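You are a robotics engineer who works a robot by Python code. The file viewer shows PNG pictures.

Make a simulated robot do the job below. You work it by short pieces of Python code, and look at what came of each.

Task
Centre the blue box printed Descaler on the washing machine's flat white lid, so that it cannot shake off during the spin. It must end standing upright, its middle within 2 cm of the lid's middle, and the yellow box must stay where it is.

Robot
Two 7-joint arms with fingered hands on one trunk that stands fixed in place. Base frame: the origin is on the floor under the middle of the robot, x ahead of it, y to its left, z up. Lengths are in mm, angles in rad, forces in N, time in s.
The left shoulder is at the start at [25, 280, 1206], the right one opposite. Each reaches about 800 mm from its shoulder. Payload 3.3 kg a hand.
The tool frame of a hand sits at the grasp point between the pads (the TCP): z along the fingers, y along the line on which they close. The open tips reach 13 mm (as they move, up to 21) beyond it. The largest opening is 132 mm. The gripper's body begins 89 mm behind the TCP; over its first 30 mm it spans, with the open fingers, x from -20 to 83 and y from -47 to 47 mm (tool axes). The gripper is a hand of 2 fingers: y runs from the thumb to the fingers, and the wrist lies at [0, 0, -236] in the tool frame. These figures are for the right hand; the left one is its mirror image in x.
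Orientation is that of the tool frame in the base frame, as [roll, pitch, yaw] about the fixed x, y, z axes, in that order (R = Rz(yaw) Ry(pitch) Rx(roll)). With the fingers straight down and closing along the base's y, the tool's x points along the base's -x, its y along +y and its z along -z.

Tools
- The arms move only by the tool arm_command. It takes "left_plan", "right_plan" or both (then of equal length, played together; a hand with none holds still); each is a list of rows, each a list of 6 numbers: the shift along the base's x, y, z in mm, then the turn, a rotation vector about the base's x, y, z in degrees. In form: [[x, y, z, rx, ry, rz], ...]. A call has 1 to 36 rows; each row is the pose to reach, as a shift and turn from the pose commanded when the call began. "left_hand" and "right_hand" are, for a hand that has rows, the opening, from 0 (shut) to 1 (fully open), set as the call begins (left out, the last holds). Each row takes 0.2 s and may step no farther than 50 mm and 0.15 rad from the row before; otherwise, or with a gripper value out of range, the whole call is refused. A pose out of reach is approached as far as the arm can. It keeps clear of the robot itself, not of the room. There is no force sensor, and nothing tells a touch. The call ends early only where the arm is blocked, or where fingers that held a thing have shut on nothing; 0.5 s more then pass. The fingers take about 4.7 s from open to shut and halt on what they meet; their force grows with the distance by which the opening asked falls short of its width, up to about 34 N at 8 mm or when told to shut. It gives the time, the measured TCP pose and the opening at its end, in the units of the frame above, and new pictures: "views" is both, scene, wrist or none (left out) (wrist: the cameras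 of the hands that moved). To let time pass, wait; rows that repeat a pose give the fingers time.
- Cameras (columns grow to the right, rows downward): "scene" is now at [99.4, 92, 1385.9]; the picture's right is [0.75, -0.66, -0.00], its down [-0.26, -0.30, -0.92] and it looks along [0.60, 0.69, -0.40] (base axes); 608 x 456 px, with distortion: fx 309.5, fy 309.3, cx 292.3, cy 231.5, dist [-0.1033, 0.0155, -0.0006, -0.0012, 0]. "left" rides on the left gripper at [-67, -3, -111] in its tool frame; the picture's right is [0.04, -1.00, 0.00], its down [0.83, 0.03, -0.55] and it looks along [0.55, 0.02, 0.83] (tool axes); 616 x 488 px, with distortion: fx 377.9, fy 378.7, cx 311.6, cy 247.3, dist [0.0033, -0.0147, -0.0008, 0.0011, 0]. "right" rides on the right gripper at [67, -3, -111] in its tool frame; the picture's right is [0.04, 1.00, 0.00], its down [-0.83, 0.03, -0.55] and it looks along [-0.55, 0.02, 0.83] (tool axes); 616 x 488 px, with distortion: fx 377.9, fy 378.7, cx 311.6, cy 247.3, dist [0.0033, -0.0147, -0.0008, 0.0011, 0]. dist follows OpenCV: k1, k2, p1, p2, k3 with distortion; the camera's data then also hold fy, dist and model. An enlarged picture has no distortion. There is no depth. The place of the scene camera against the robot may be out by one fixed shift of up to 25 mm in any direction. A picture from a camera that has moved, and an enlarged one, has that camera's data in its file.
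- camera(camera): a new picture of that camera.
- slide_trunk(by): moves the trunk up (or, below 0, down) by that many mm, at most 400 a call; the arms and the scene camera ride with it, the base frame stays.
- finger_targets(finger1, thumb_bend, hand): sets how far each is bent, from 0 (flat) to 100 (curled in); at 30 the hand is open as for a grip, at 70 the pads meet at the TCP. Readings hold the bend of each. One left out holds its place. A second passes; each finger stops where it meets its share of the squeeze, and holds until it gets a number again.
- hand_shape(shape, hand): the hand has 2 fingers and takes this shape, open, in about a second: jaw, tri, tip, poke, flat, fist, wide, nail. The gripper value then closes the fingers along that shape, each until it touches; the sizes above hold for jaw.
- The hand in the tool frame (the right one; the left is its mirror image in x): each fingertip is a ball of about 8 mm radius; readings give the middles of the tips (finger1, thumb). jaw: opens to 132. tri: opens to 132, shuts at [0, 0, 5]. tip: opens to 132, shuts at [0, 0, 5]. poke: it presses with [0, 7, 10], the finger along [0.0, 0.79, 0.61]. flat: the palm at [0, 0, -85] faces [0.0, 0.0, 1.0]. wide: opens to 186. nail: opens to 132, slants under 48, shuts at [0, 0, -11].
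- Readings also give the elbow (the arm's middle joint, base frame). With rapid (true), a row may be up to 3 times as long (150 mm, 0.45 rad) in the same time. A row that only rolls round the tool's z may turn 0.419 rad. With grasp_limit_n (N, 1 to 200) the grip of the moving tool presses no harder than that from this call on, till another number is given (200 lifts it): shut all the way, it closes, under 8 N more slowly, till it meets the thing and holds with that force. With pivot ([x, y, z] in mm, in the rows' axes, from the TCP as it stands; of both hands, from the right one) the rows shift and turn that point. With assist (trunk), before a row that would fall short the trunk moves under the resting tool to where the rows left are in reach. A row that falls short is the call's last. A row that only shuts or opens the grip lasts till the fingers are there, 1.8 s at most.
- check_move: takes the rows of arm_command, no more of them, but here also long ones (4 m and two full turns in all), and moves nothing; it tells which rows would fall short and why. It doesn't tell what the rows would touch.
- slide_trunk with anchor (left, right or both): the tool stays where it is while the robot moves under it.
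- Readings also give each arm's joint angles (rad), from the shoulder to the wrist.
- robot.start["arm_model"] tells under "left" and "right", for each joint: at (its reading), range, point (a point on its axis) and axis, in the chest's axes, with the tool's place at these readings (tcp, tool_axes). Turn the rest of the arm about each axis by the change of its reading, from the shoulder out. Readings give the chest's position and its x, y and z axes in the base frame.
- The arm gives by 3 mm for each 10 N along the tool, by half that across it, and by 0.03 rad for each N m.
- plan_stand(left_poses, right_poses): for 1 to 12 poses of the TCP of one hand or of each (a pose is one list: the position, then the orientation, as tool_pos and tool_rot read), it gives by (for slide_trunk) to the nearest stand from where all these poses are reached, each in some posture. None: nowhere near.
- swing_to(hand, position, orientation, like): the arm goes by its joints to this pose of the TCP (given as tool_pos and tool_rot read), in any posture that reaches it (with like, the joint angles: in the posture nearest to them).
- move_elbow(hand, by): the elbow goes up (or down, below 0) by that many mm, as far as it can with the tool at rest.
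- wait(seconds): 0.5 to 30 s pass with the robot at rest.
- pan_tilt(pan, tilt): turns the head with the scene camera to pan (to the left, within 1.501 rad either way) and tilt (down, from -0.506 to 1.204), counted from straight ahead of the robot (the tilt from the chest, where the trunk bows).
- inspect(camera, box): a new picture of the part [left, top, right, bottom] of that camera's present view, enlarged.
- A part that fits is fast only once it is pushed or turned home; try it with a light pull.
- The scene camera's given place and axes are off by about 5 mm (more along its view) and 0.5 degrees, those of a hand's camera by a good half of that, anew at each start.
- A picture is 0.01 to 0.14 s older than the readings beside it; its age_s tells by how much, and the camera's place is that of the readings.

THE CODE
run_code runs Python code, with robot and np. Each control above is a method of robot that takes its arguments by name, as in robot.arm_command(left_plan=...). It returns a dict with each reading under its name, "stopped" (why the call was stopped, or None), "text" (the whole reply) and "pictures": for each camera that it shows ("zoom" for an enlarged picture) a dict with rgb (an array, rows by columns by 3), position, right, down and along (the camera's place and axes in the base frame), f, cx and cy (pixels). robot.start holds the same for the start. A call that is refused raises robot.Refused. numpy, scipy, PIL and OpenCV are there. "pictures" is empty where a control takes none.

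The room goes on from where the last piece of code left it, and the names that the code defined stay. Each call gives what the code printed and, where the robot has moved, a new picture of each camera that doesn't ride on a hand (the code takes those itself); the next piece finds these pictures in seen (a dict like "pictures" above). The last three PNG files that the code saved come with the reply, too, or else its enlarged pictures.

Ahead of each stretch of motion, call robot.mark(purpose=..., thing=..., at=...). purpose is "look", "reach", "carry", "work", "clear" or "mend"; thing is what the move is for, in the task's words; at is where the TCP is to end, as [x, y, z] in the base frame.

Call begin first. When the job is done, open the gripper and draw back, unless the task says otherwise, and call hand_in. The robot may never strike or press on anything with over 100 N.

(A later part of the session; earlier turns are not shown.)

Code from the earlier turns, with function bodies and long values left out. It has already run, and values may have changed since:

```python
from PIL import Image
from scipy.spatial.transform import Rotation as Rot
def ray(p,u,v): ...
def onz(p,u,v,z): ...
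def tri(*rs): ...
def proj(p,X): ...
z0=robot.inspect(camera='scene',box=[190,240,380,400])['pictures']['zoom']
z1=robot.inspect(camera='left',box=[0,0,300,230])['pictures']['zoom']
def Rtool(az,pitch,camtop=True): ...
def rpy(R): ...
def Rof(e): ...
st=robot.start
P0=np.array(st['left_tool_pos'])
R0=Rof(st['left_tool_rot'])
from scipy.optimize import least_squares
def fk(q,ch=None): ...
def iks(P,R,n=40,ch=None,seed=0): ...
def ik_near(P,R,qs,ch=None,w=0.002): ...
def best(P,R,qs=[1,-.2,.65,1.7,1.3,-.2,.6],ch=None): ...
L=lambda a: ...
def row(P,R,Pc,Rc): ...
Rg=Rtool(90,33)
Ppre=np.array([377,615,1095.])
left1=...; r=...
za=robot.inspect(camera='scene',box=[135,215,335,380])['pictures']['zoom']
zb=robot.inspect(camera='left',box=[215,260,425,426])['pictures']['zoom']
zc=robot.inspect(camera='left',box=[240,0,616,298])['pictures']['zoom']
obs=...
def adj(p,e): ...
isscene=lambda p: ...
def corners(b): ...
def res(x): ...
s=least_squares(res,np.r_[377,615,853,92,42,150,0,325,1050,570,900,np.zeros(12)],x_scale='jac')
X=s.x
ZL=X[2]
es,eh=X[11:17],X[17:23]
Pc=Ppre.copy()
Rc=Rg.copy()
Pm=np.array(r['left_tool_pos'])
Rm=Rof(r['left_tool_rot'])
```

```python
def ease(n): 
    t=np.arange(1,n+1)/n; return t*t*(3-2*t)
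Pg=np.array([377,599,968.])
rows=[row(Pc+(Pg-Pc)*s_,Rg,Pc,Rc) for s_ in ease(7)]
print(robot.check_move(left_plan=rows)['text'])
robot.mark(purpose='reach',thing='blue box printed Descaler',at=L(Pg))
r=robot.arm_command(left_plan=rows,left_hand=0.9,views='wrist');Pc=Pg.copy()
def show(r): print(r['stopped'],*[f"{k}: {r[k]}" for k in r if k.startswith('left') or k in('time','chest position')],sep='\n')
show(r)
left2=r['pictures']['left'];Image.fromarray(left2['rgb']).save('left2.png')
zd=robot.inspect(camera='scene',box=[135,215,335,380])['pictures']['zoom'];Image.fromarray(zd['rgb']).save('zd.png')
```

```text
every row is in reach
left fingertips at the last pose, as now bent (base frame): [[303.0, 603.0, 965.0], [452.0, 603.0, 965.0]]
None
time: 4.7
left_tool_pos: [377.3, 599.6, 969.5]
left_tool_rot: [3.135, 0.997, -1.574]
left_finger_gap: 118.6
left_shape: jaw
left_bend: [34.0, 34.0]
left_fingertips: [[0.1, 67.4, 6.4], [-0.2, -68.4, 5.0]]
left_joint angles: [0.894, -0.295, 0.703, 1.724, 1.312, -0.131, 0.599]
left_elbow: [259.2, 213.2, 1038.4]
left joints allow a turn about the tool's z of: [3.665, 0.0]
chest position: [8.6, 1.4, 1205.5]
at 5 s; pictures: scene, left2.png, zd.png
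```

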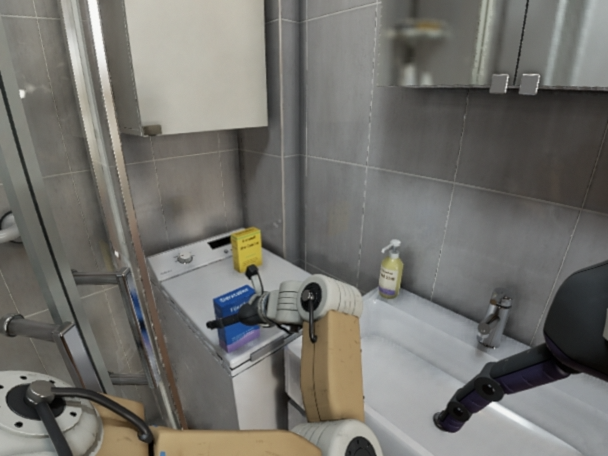

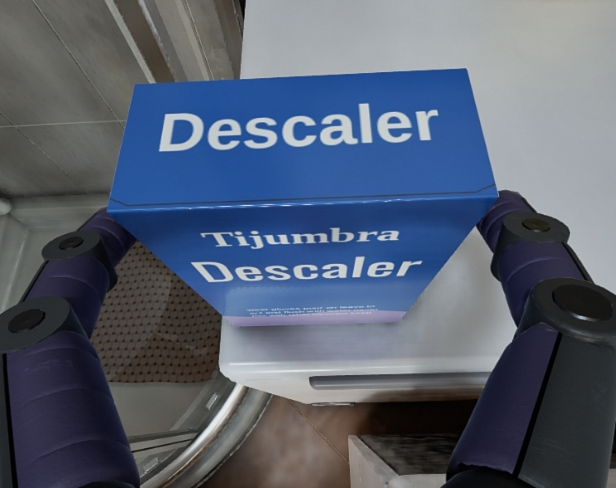

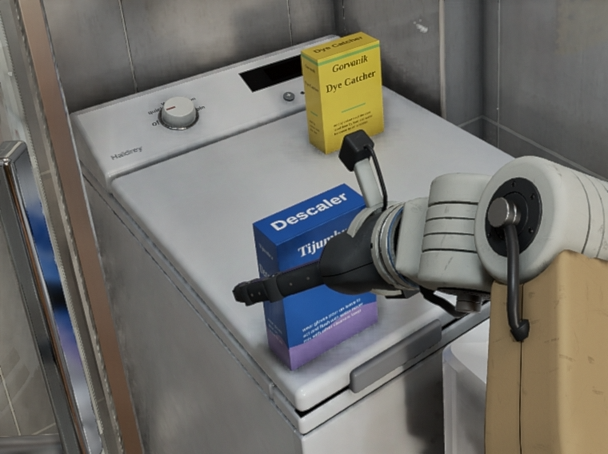

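```python
for k,q in {'tfl':(107,211),'tfr':(498,197),'tbl':(135,84),'tbr':(467,68),'bfl':(234,326),'bfr':(400,322)}.items(): obs[k].append((left2,*q))
Pm2=np.array(r['left_tool_pos']);Rm2=Rof(r['left_tool_rot'])
known=[(za,Pm+Rm@[0.2,73.7,4.8],(203,150)),(z0,P0+R0@[0.4,-74.9,5],(322,280)),(zd,Pm2+Rm2@r['left_fingertips'][0],(243,293))]
def res2(x): return np.r_[res(x),np.concatenate([(proj(adj(p,x[11:17]),P)[0]-q)/3 for p,P,q in known])]
s=least_squares(res2,X,x_scale='jac')
X=s.x;print(s.cost,X[:7],X[6],X[7:11],X[11:14],X[14:17]*57.3,X[17:20],X[20:]*57.3)
print('sd',np.sqrt(np.diag(np.linalg.inv(s.jac.T@s.jac)))[:11])
ZL=X[2];es,eh=X[11:17],X[17:23]
def lid():
    print('far edge',[onz(adj(zc,eh),*q,ZL).round() for q in [(50,65),(200,58),(385,51)]])
    print('left edge',[onz(adj(zc,eh),*q,ZL-4).round() for q in [(47,100),(42,250),(36,450)]],onz(adj(zb,eh),127,400,ZL-4))
    print('right edge',[onz(adj(zc,eh),*q,ZL-3).round() for q in [(574,62),(615,152)]])
    print('near edge',[onz(adj(zb,eh),*q,ZL-6).round() for q in [(160,442),(600,431)]])
    print('scene',[onz(adj(z0,es),*q,ZL-3).round() for q in [(152,338),(474,149),(318,62)]],[onz(adj(zd,es),*q,ZL-2).round() for q in [(110,181),(303,110),(388,88),(505,153)]])
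    print('yellow',[onz(adj(zc,eh),*q,ZL).round() for q in [(367,171),(499,165),(357,128)]])
lid()
```

```text
11.448959195693368 [377.51 605.66 881.76  89.22  39.37 128.42   0.  ] 0.001388371062158124 [325.09 990.64 547.28 869.94] [ -1.95 -16.57   0.72] [0.18 0.01 0.4 ] [3.3  0.25 0.84] [-0.12 -0.14 -0.02]
sd [0.69 0.87 1.61 0.35 0.25 1.   0.   1.85 2.57 1.86 2.12]
far edge [array([325., 990., 882.]), array([441., 989., 882.]), array([581., 987., 882.])]
left edge [array([323., 957., 878.]), array([324., 818., 878.]), array([324., 677., 878.])] [324.85 570.56 877.76]
right edge [array([718., 969., 879.]), array([719., 880., 879.])]
near edge [array([334., 559., 876.]), array([457., 560., 876.])]
scene [array([325., 566., 879.]), array([715., 561., 879.]), array([717., 817., 879.])] [array([325., 990., 880.]), array([588., 994., 880.]), array([717., 970., 880.]), array([716., 725., 880.])]
yellow [array([547., 870., 882.]), array([636., 870., 882.]), array([547., 910., 882.])]
at 5 s; pictures: none, as the robot has not moved
```

```python
r=robot.arm_command(left_plan=[[0,0,0,0,0,0]],left_hand=0.0,grasp_limit_n=20,views='wrist');show(r)
left3=r['pictures']['left'];Image.fromarray(left3['rgb']).save('left3.png')
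ze=robot.inspect(camera='scene',box=[195,265,305,360])['pictures']['zoom'];Image.fromarray(ze['rgb']).save('ze.png')
```

```text
None
time: 7.2
left_tool_pos: [377.2, 599.3, 969.6]
left_tool_rot: [3.135, 0.995, -1.575]
left_finger_gap: 79.1
left_shape: jaw
left_bend: [48.0, 44.0]
left_fingertips: [[0.0, 44.7, 5.6], [-0.6, -54.1, 4.6]]
left_joint angles: [0.894, -0.295, 0.703, 1.726, 1.312, -0.131, 0.595]
left_elbow: [256.6, 212.2, 1041.4]
left joints allow a turn about the tool's z of: [3.665, 0.0]
chest position: [8.7, 1.4, 1205.5]
at 7 s; pictures: scene, left3.png, ze.png
```

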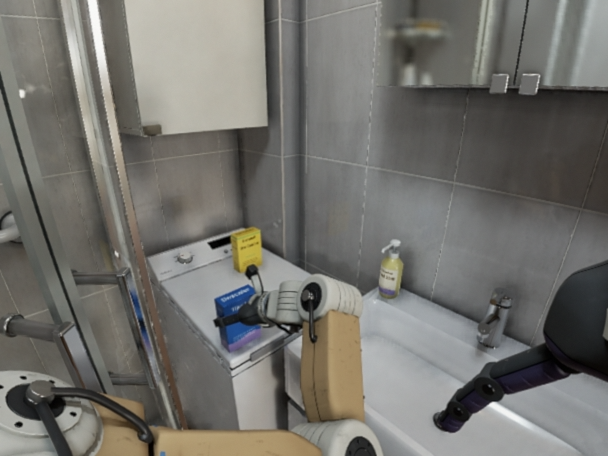

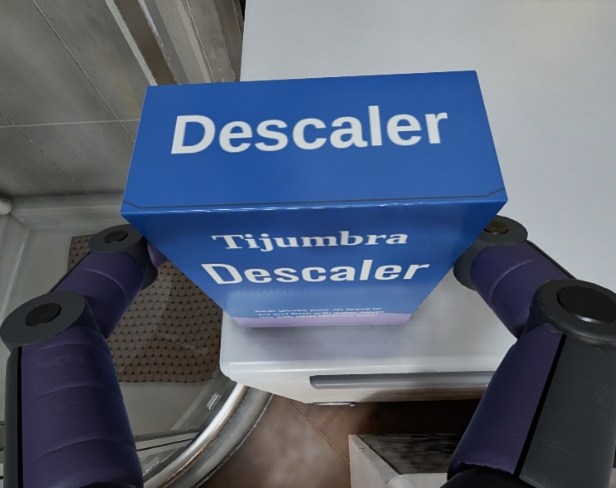

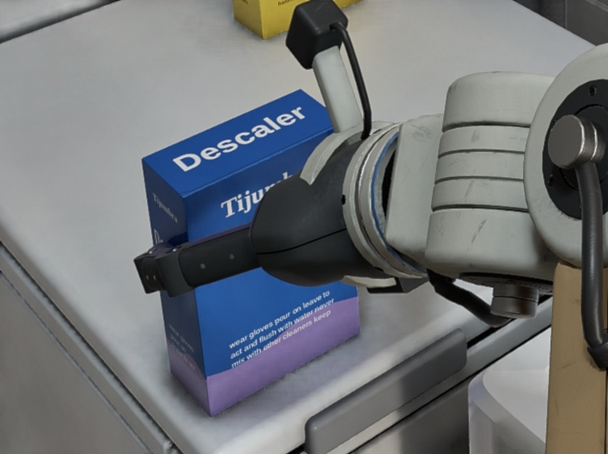

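```python
W,T,H=X[3:6]
loc=corners([0,0,-H/2,W,T,H,0])
def fitbox(ob,x0):
    def f(x):
        R=Rot.from_rotvec(x[3:]).as_matrix()
        return np.concatenate([proj(adj(p,es if isscene(p) else eh),x[:3]+R@loc[k])[0]-q for p,k,q in ob])
    s=least_squares(f,x0,x_scale='jac');print('box',s.x[:3],Rot.from_rotvec(s.x[3:]).as_euler('xyz',degrees=True),'rms',np.sqrt(np.mean(s.fun**2)));return s.x
b3=fitbox([(left3,k,q) for k,q in {'tfl':(121,214),'tfr':(508,200),'tbl':(148,86),'tbr':(476,70),'bfl':(240,327),'bfr':(405,324)}.items()],np.r_[380,605,946,0,0,0])
off=Rg.T@(b3[:3]-Pc)
MID=np.array([521,775.]);AZ=70
Rp=Rtool(AZ,33)
Pp=np.r_[MID,b3[2]]-Rp@off;print(off,Pp)
n=14;rows=[]
sm=lambda t:(lambda u:u*u*(3-2*u))(np.clip(t,0,1))
for i in range(1,n+1):
    h=sm((i-1.5)/(n-1.5));z=30*sm(i/4)-16*sm((i-9)/5)
    rows.append(row(Pc+(Pp-Pc)*h+[0,0,z],Rtool(90+(AZ-90)*h,33),Pc,Rc))
c=robot.check_move(left_plan=rows);print(c['text'])
if 'every row is in reach' in c['text']:
    robot.mark(purpose='carry',thing='blue box printed Descaler',at=L(Pp))
    r=robot.arm_command(left_plan=rows,views='wrist');show(r);Pc=Pc+rows[-1][:3];Rc=Rp
    left4=r['pictures']['left'];Image.fromarray(left4['rgb']).save('left4.png')
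    zf=robot.inspect(camera='scene',box=[190,215,330,325])['pictures']['zoom'];Image.fromarray(zf['rgb']).save('zf.png')
```

```text
box [380.34 604.82 945.17] [-0.22 -0.24 -0.45] rms 0.7434028943683644
[15.98 -3.34 17.32] [515.87 770.67 968.  ]
every row is in reach
left fingertips at the last pose, as now bent (base frame): [[475.0, 790.0, 979.0], [568.0, 756.0, 979.0]]
None
time: 10.9
left_tool_pos: [517.0, 771.9, 982.2]
left_tool_rot: [3.137, 0.991, -1.918]
left_finger_gap: 78.6
left_shape: jaw
left_bend: [48.0, 44.0]
left_fingertips: [[0.0, 44.7, 5.6], [0.2, -54.4, 3.7]]
left_joint angles: [1.236, 0.288, 0.92, 0.73, 0.819, -0.257, 0.775]
left_elbow: [285.9, 383.0, 1125.7]
left joints allow a turn about the tool's z of: [6.283, -3.665]
chest position: [8.8, 3.5, 1205.5]
at 11 s; pictures: scene, left4.png, zf.png
```

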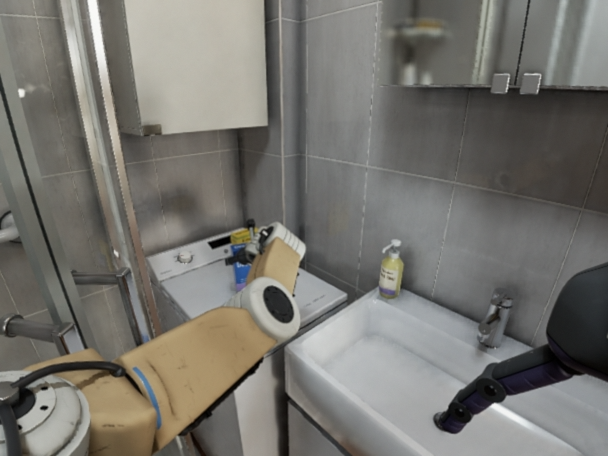

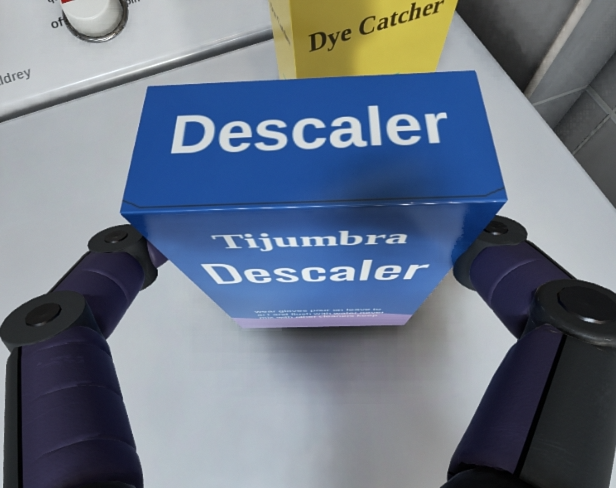

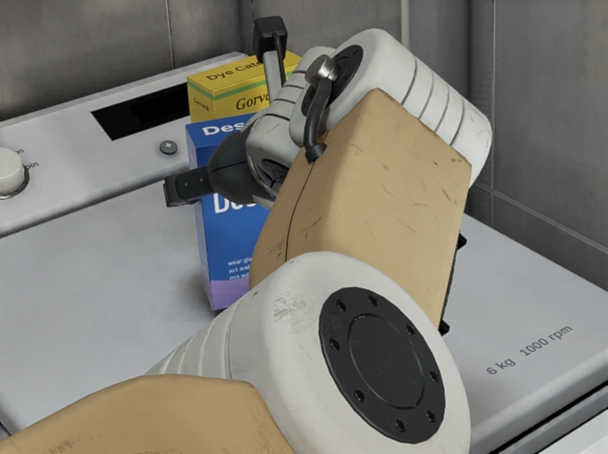

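```python
b4=fitbox([(left4,k,q) for k,q in {'tfl':(121,214),'tfr':(508,200),'tbl':(148,86),'tbr':(476,70),'bfl':(240,327),'bfr':(405,324)}.items()],np.r_[520,775,960,0,0,-.35])
print('far',[onz(adj(left4,eh),*q,ZL).round() for q in [(2,121),(272,40)]],'right',[onz(adj(left4,eh),*q,ZL-3).round() for q in [(470,28),(614,204)]])
if np.linalg.norm(b4[:2]-MID)<6:
    d=np.r_[MID-b4[:2],-14.0]
    rows=[L(list(d*s_)+[0,0,0]) for s_ in (0.3,0.62,0.87,1.0)]
    r=robot.arm_command(left_plan=rows,views='wrist');show(r);Pc=Pc+d
    left5=r['pictures']['left'];Image.fromarray(left5['rgb']).save('left5.png')
    zg=robot.inspect(camera='scene',box=[200,230,302,306])['pictures']['zoom'];Image.fromarray(zg['rgb']).save('zg.png')
```

```text
box [522.8  774.32 959.08] [ -0.5   -0.43 -20.2 ] rms 0.74689895708558
far [array([346., 992., 882.]), array([565., 990., 882.])] right [array([721., 941., 879.]), array([722., 762., 879.])]
None
time: 12.1
left_tool_pos: [512.7, 770.4, 968.2]
left_tool_rot: [3.138, 0.993, -1.919]
left_finger_gap: 78.6
left_shape: jaw
left_bend: [48.0, 44.0]
left_fingertips: [[0.0, 44.7, 5.6], [0.2, -54.4, 3.7]]
left_joint angles: [1.206, 0.284, 0.937, 0.73, 0.792, -0.248, 0.794]
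left_elbow: [283.5, 385.0, 1119.1]
left joints allow a turn about the tool's z of: [6.283, -3.665]
chest position: [8.6, 3.4, 1205.5]
at 12 s; pictures: scene, left5.png, zg.png
```

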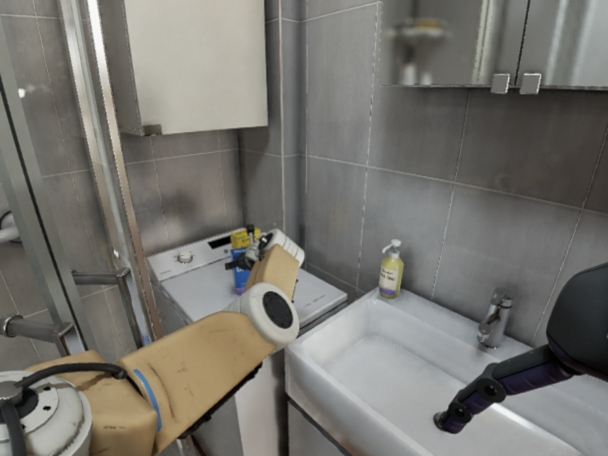

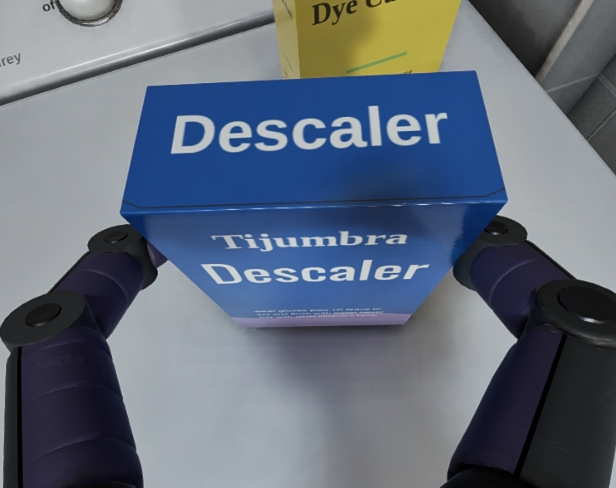

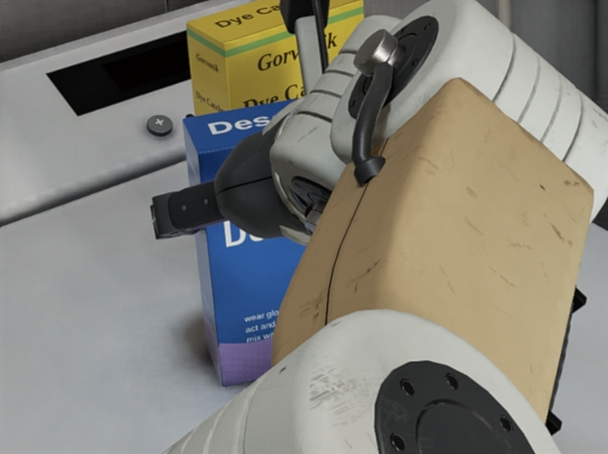

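```python
Pe=Pc-Rc[:,2]*150+[0,0,50]
rows=[L(list(-Rc[:,2]*150*s_+np.array([0,0,50])*s_**1.5)+[0,0,0]) for s_ in ease(9)]
c=robot.check_move(left_plan=rows);print(c['text'],Pe)
robot.mark(purpose='clear',thing='blue box printed Descaler',at=L(Pe))
r=robot.arm_command(left_plan=[[0,0,0,0,0,0]],left_hand=1.0);show(r)
if r['left_finger_gap']>115 and 'every row is in reach' in c['text']:
    r=robot.arm_command(left_plan=rows,views='wrist');show(r);Pc=Pe
    left6=r['pictures']['left'];Image.fromarray(left6['rgb']).save('left6.png')
    zh=robot.inspect(camera='scene',box=[135,215,355,380])['pictures']['zoom'];Image.fromarray(zh['rgb']).save('zh.png')
```

```text
every row is in reach
left fingertips at the last pose, as now bent (base frame): [[430.0, 673.0, 1097.0], [523.0, 638.0, 1098.0]] [ 471.05  653.14 1099.7 ]
None
time: 13.4
left_tool_pos: [513.5, 771.3, 969.5]
left_tool_rot: [3.138, 0.993, -1.919]
left_finger_gap: 132.0
left_shape: jaw
left_bend: [29.0, 30.0]
left_fingertips: [[0.1, 73.6, 4.9], [-0.3, -74.6, 5.7]]
left_joint angles: [1.208, 0.288, 0.939, 0.724, 0.791, -0.248, 0.796]
left_elbow: [285.2, 386.9, 1117.1]
left joints allow a turn about the tool's z of: [6.283, -3.665]
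chest position: [8.6, 3.3, 1205.5]
None
time: 15.8
left_tool_pos: [471.1, 653.7, 1101.4]
left_tool_rot: [-3.142, 0.99, -1.916]
left_finger_gap: 131.3
left_shape: jaw
left_bend: [30.0, 30.0]
left_fingertips: [[0.1, 73.6, 4.9], [-0.3, -74.6, 5.7]]
left_joint angles: [1.316, -0.105, 0.773, 1.515, 1.272, -0.332, 0.169]
left_elbow: [309.1, 268.8, 1146.2]
left joints allow a turn about the tool's z of: [3.316, -3.665]
chest position: [9.2, 2.3, 1205.8]
at 16 s; pictures: scene, left6.png, zh.png
```

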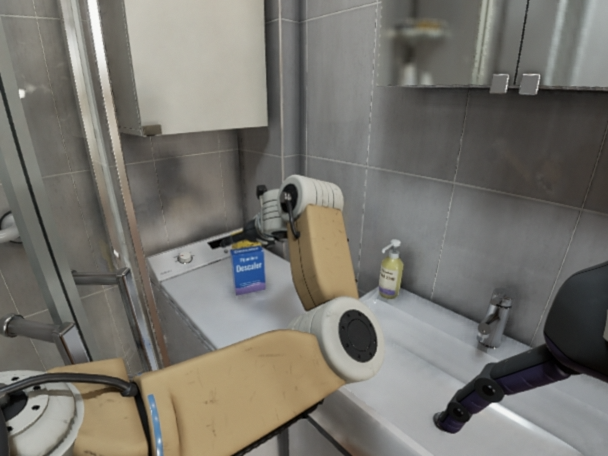

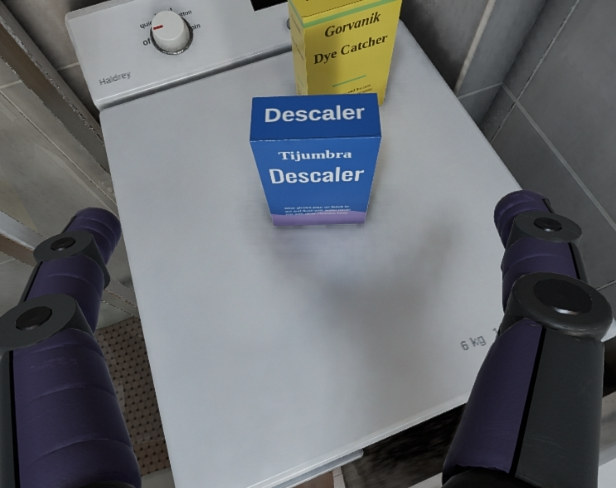

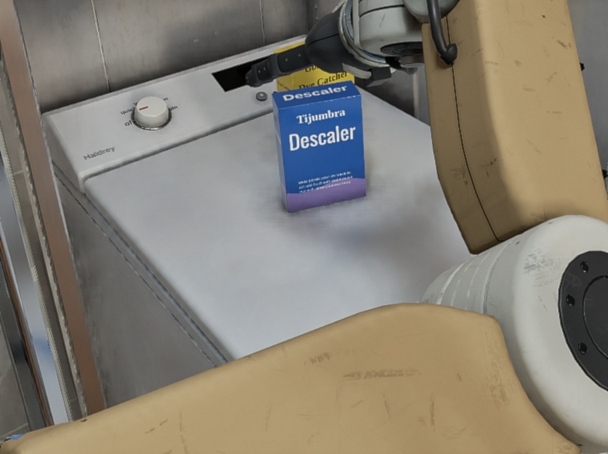

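```python
b6=fitbox([(left6,k,q) for k,q in {'tfl':(250,141),'tfr':(382,138),'tbl':(252,97),'tbr':(377,93),'bfl':(274,225),'bfr':(364,222)}.items()]+[(zh,'bfl',(288,212)),(zh,'bfr',(366,194)),(zh,'tfr',(361,94))],np.r_[520,775,946,0,0,-.35])
a=adj(left6,eh)
E={n:np.array([onz(a,*q,ZL-dz) for q in qs]) for n,dz,qs in [('far',1,[(103,110),(290,52)]),('near',6,[(250,486),(465,405)]),('left',4,[(103,135),(172,470)]),('right',3,[(405,27),(515,182)])]}
print(E)
m=np.array([(E['left'][:,0].mean()+E['right'][:,0].mean())/2,(E['far'][:,1].mean()+E['near'][:,1].mean())/2])
print('lid middle',m,'offset',b6[:2]-m)
print('yellow front right now',onz(a,384,103,ZL),'before [636,870]')
```

```text
box [520.55 774.57 946.16] [  0.46   0.14 -20.51] rms 0.5303103994957132
{'far': array([[333.15, 992.1 , 880.76],
       [568.44, 991.92, 880.76]]), 'near': array([[381.09, 567.22, 875.76],
       [565.18, 558.71, 875.76]]), 'left': array([[326.37, 957.87, 877.76],
       [326.48, 599.76, 877.76]]), 'right': array([[719.52, 976.76, 878.76],
       [718.61, 725.9 , 878.76]])}
lid middle [522.74 777.49] offset [-2.19 -2.91]
yellow front right now [639.35 871.01 881.76] before [636,870]
at 16 s; pictures: none, as the robot has not moved
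```

Request:
hand_in()

```text
Handed in.
```

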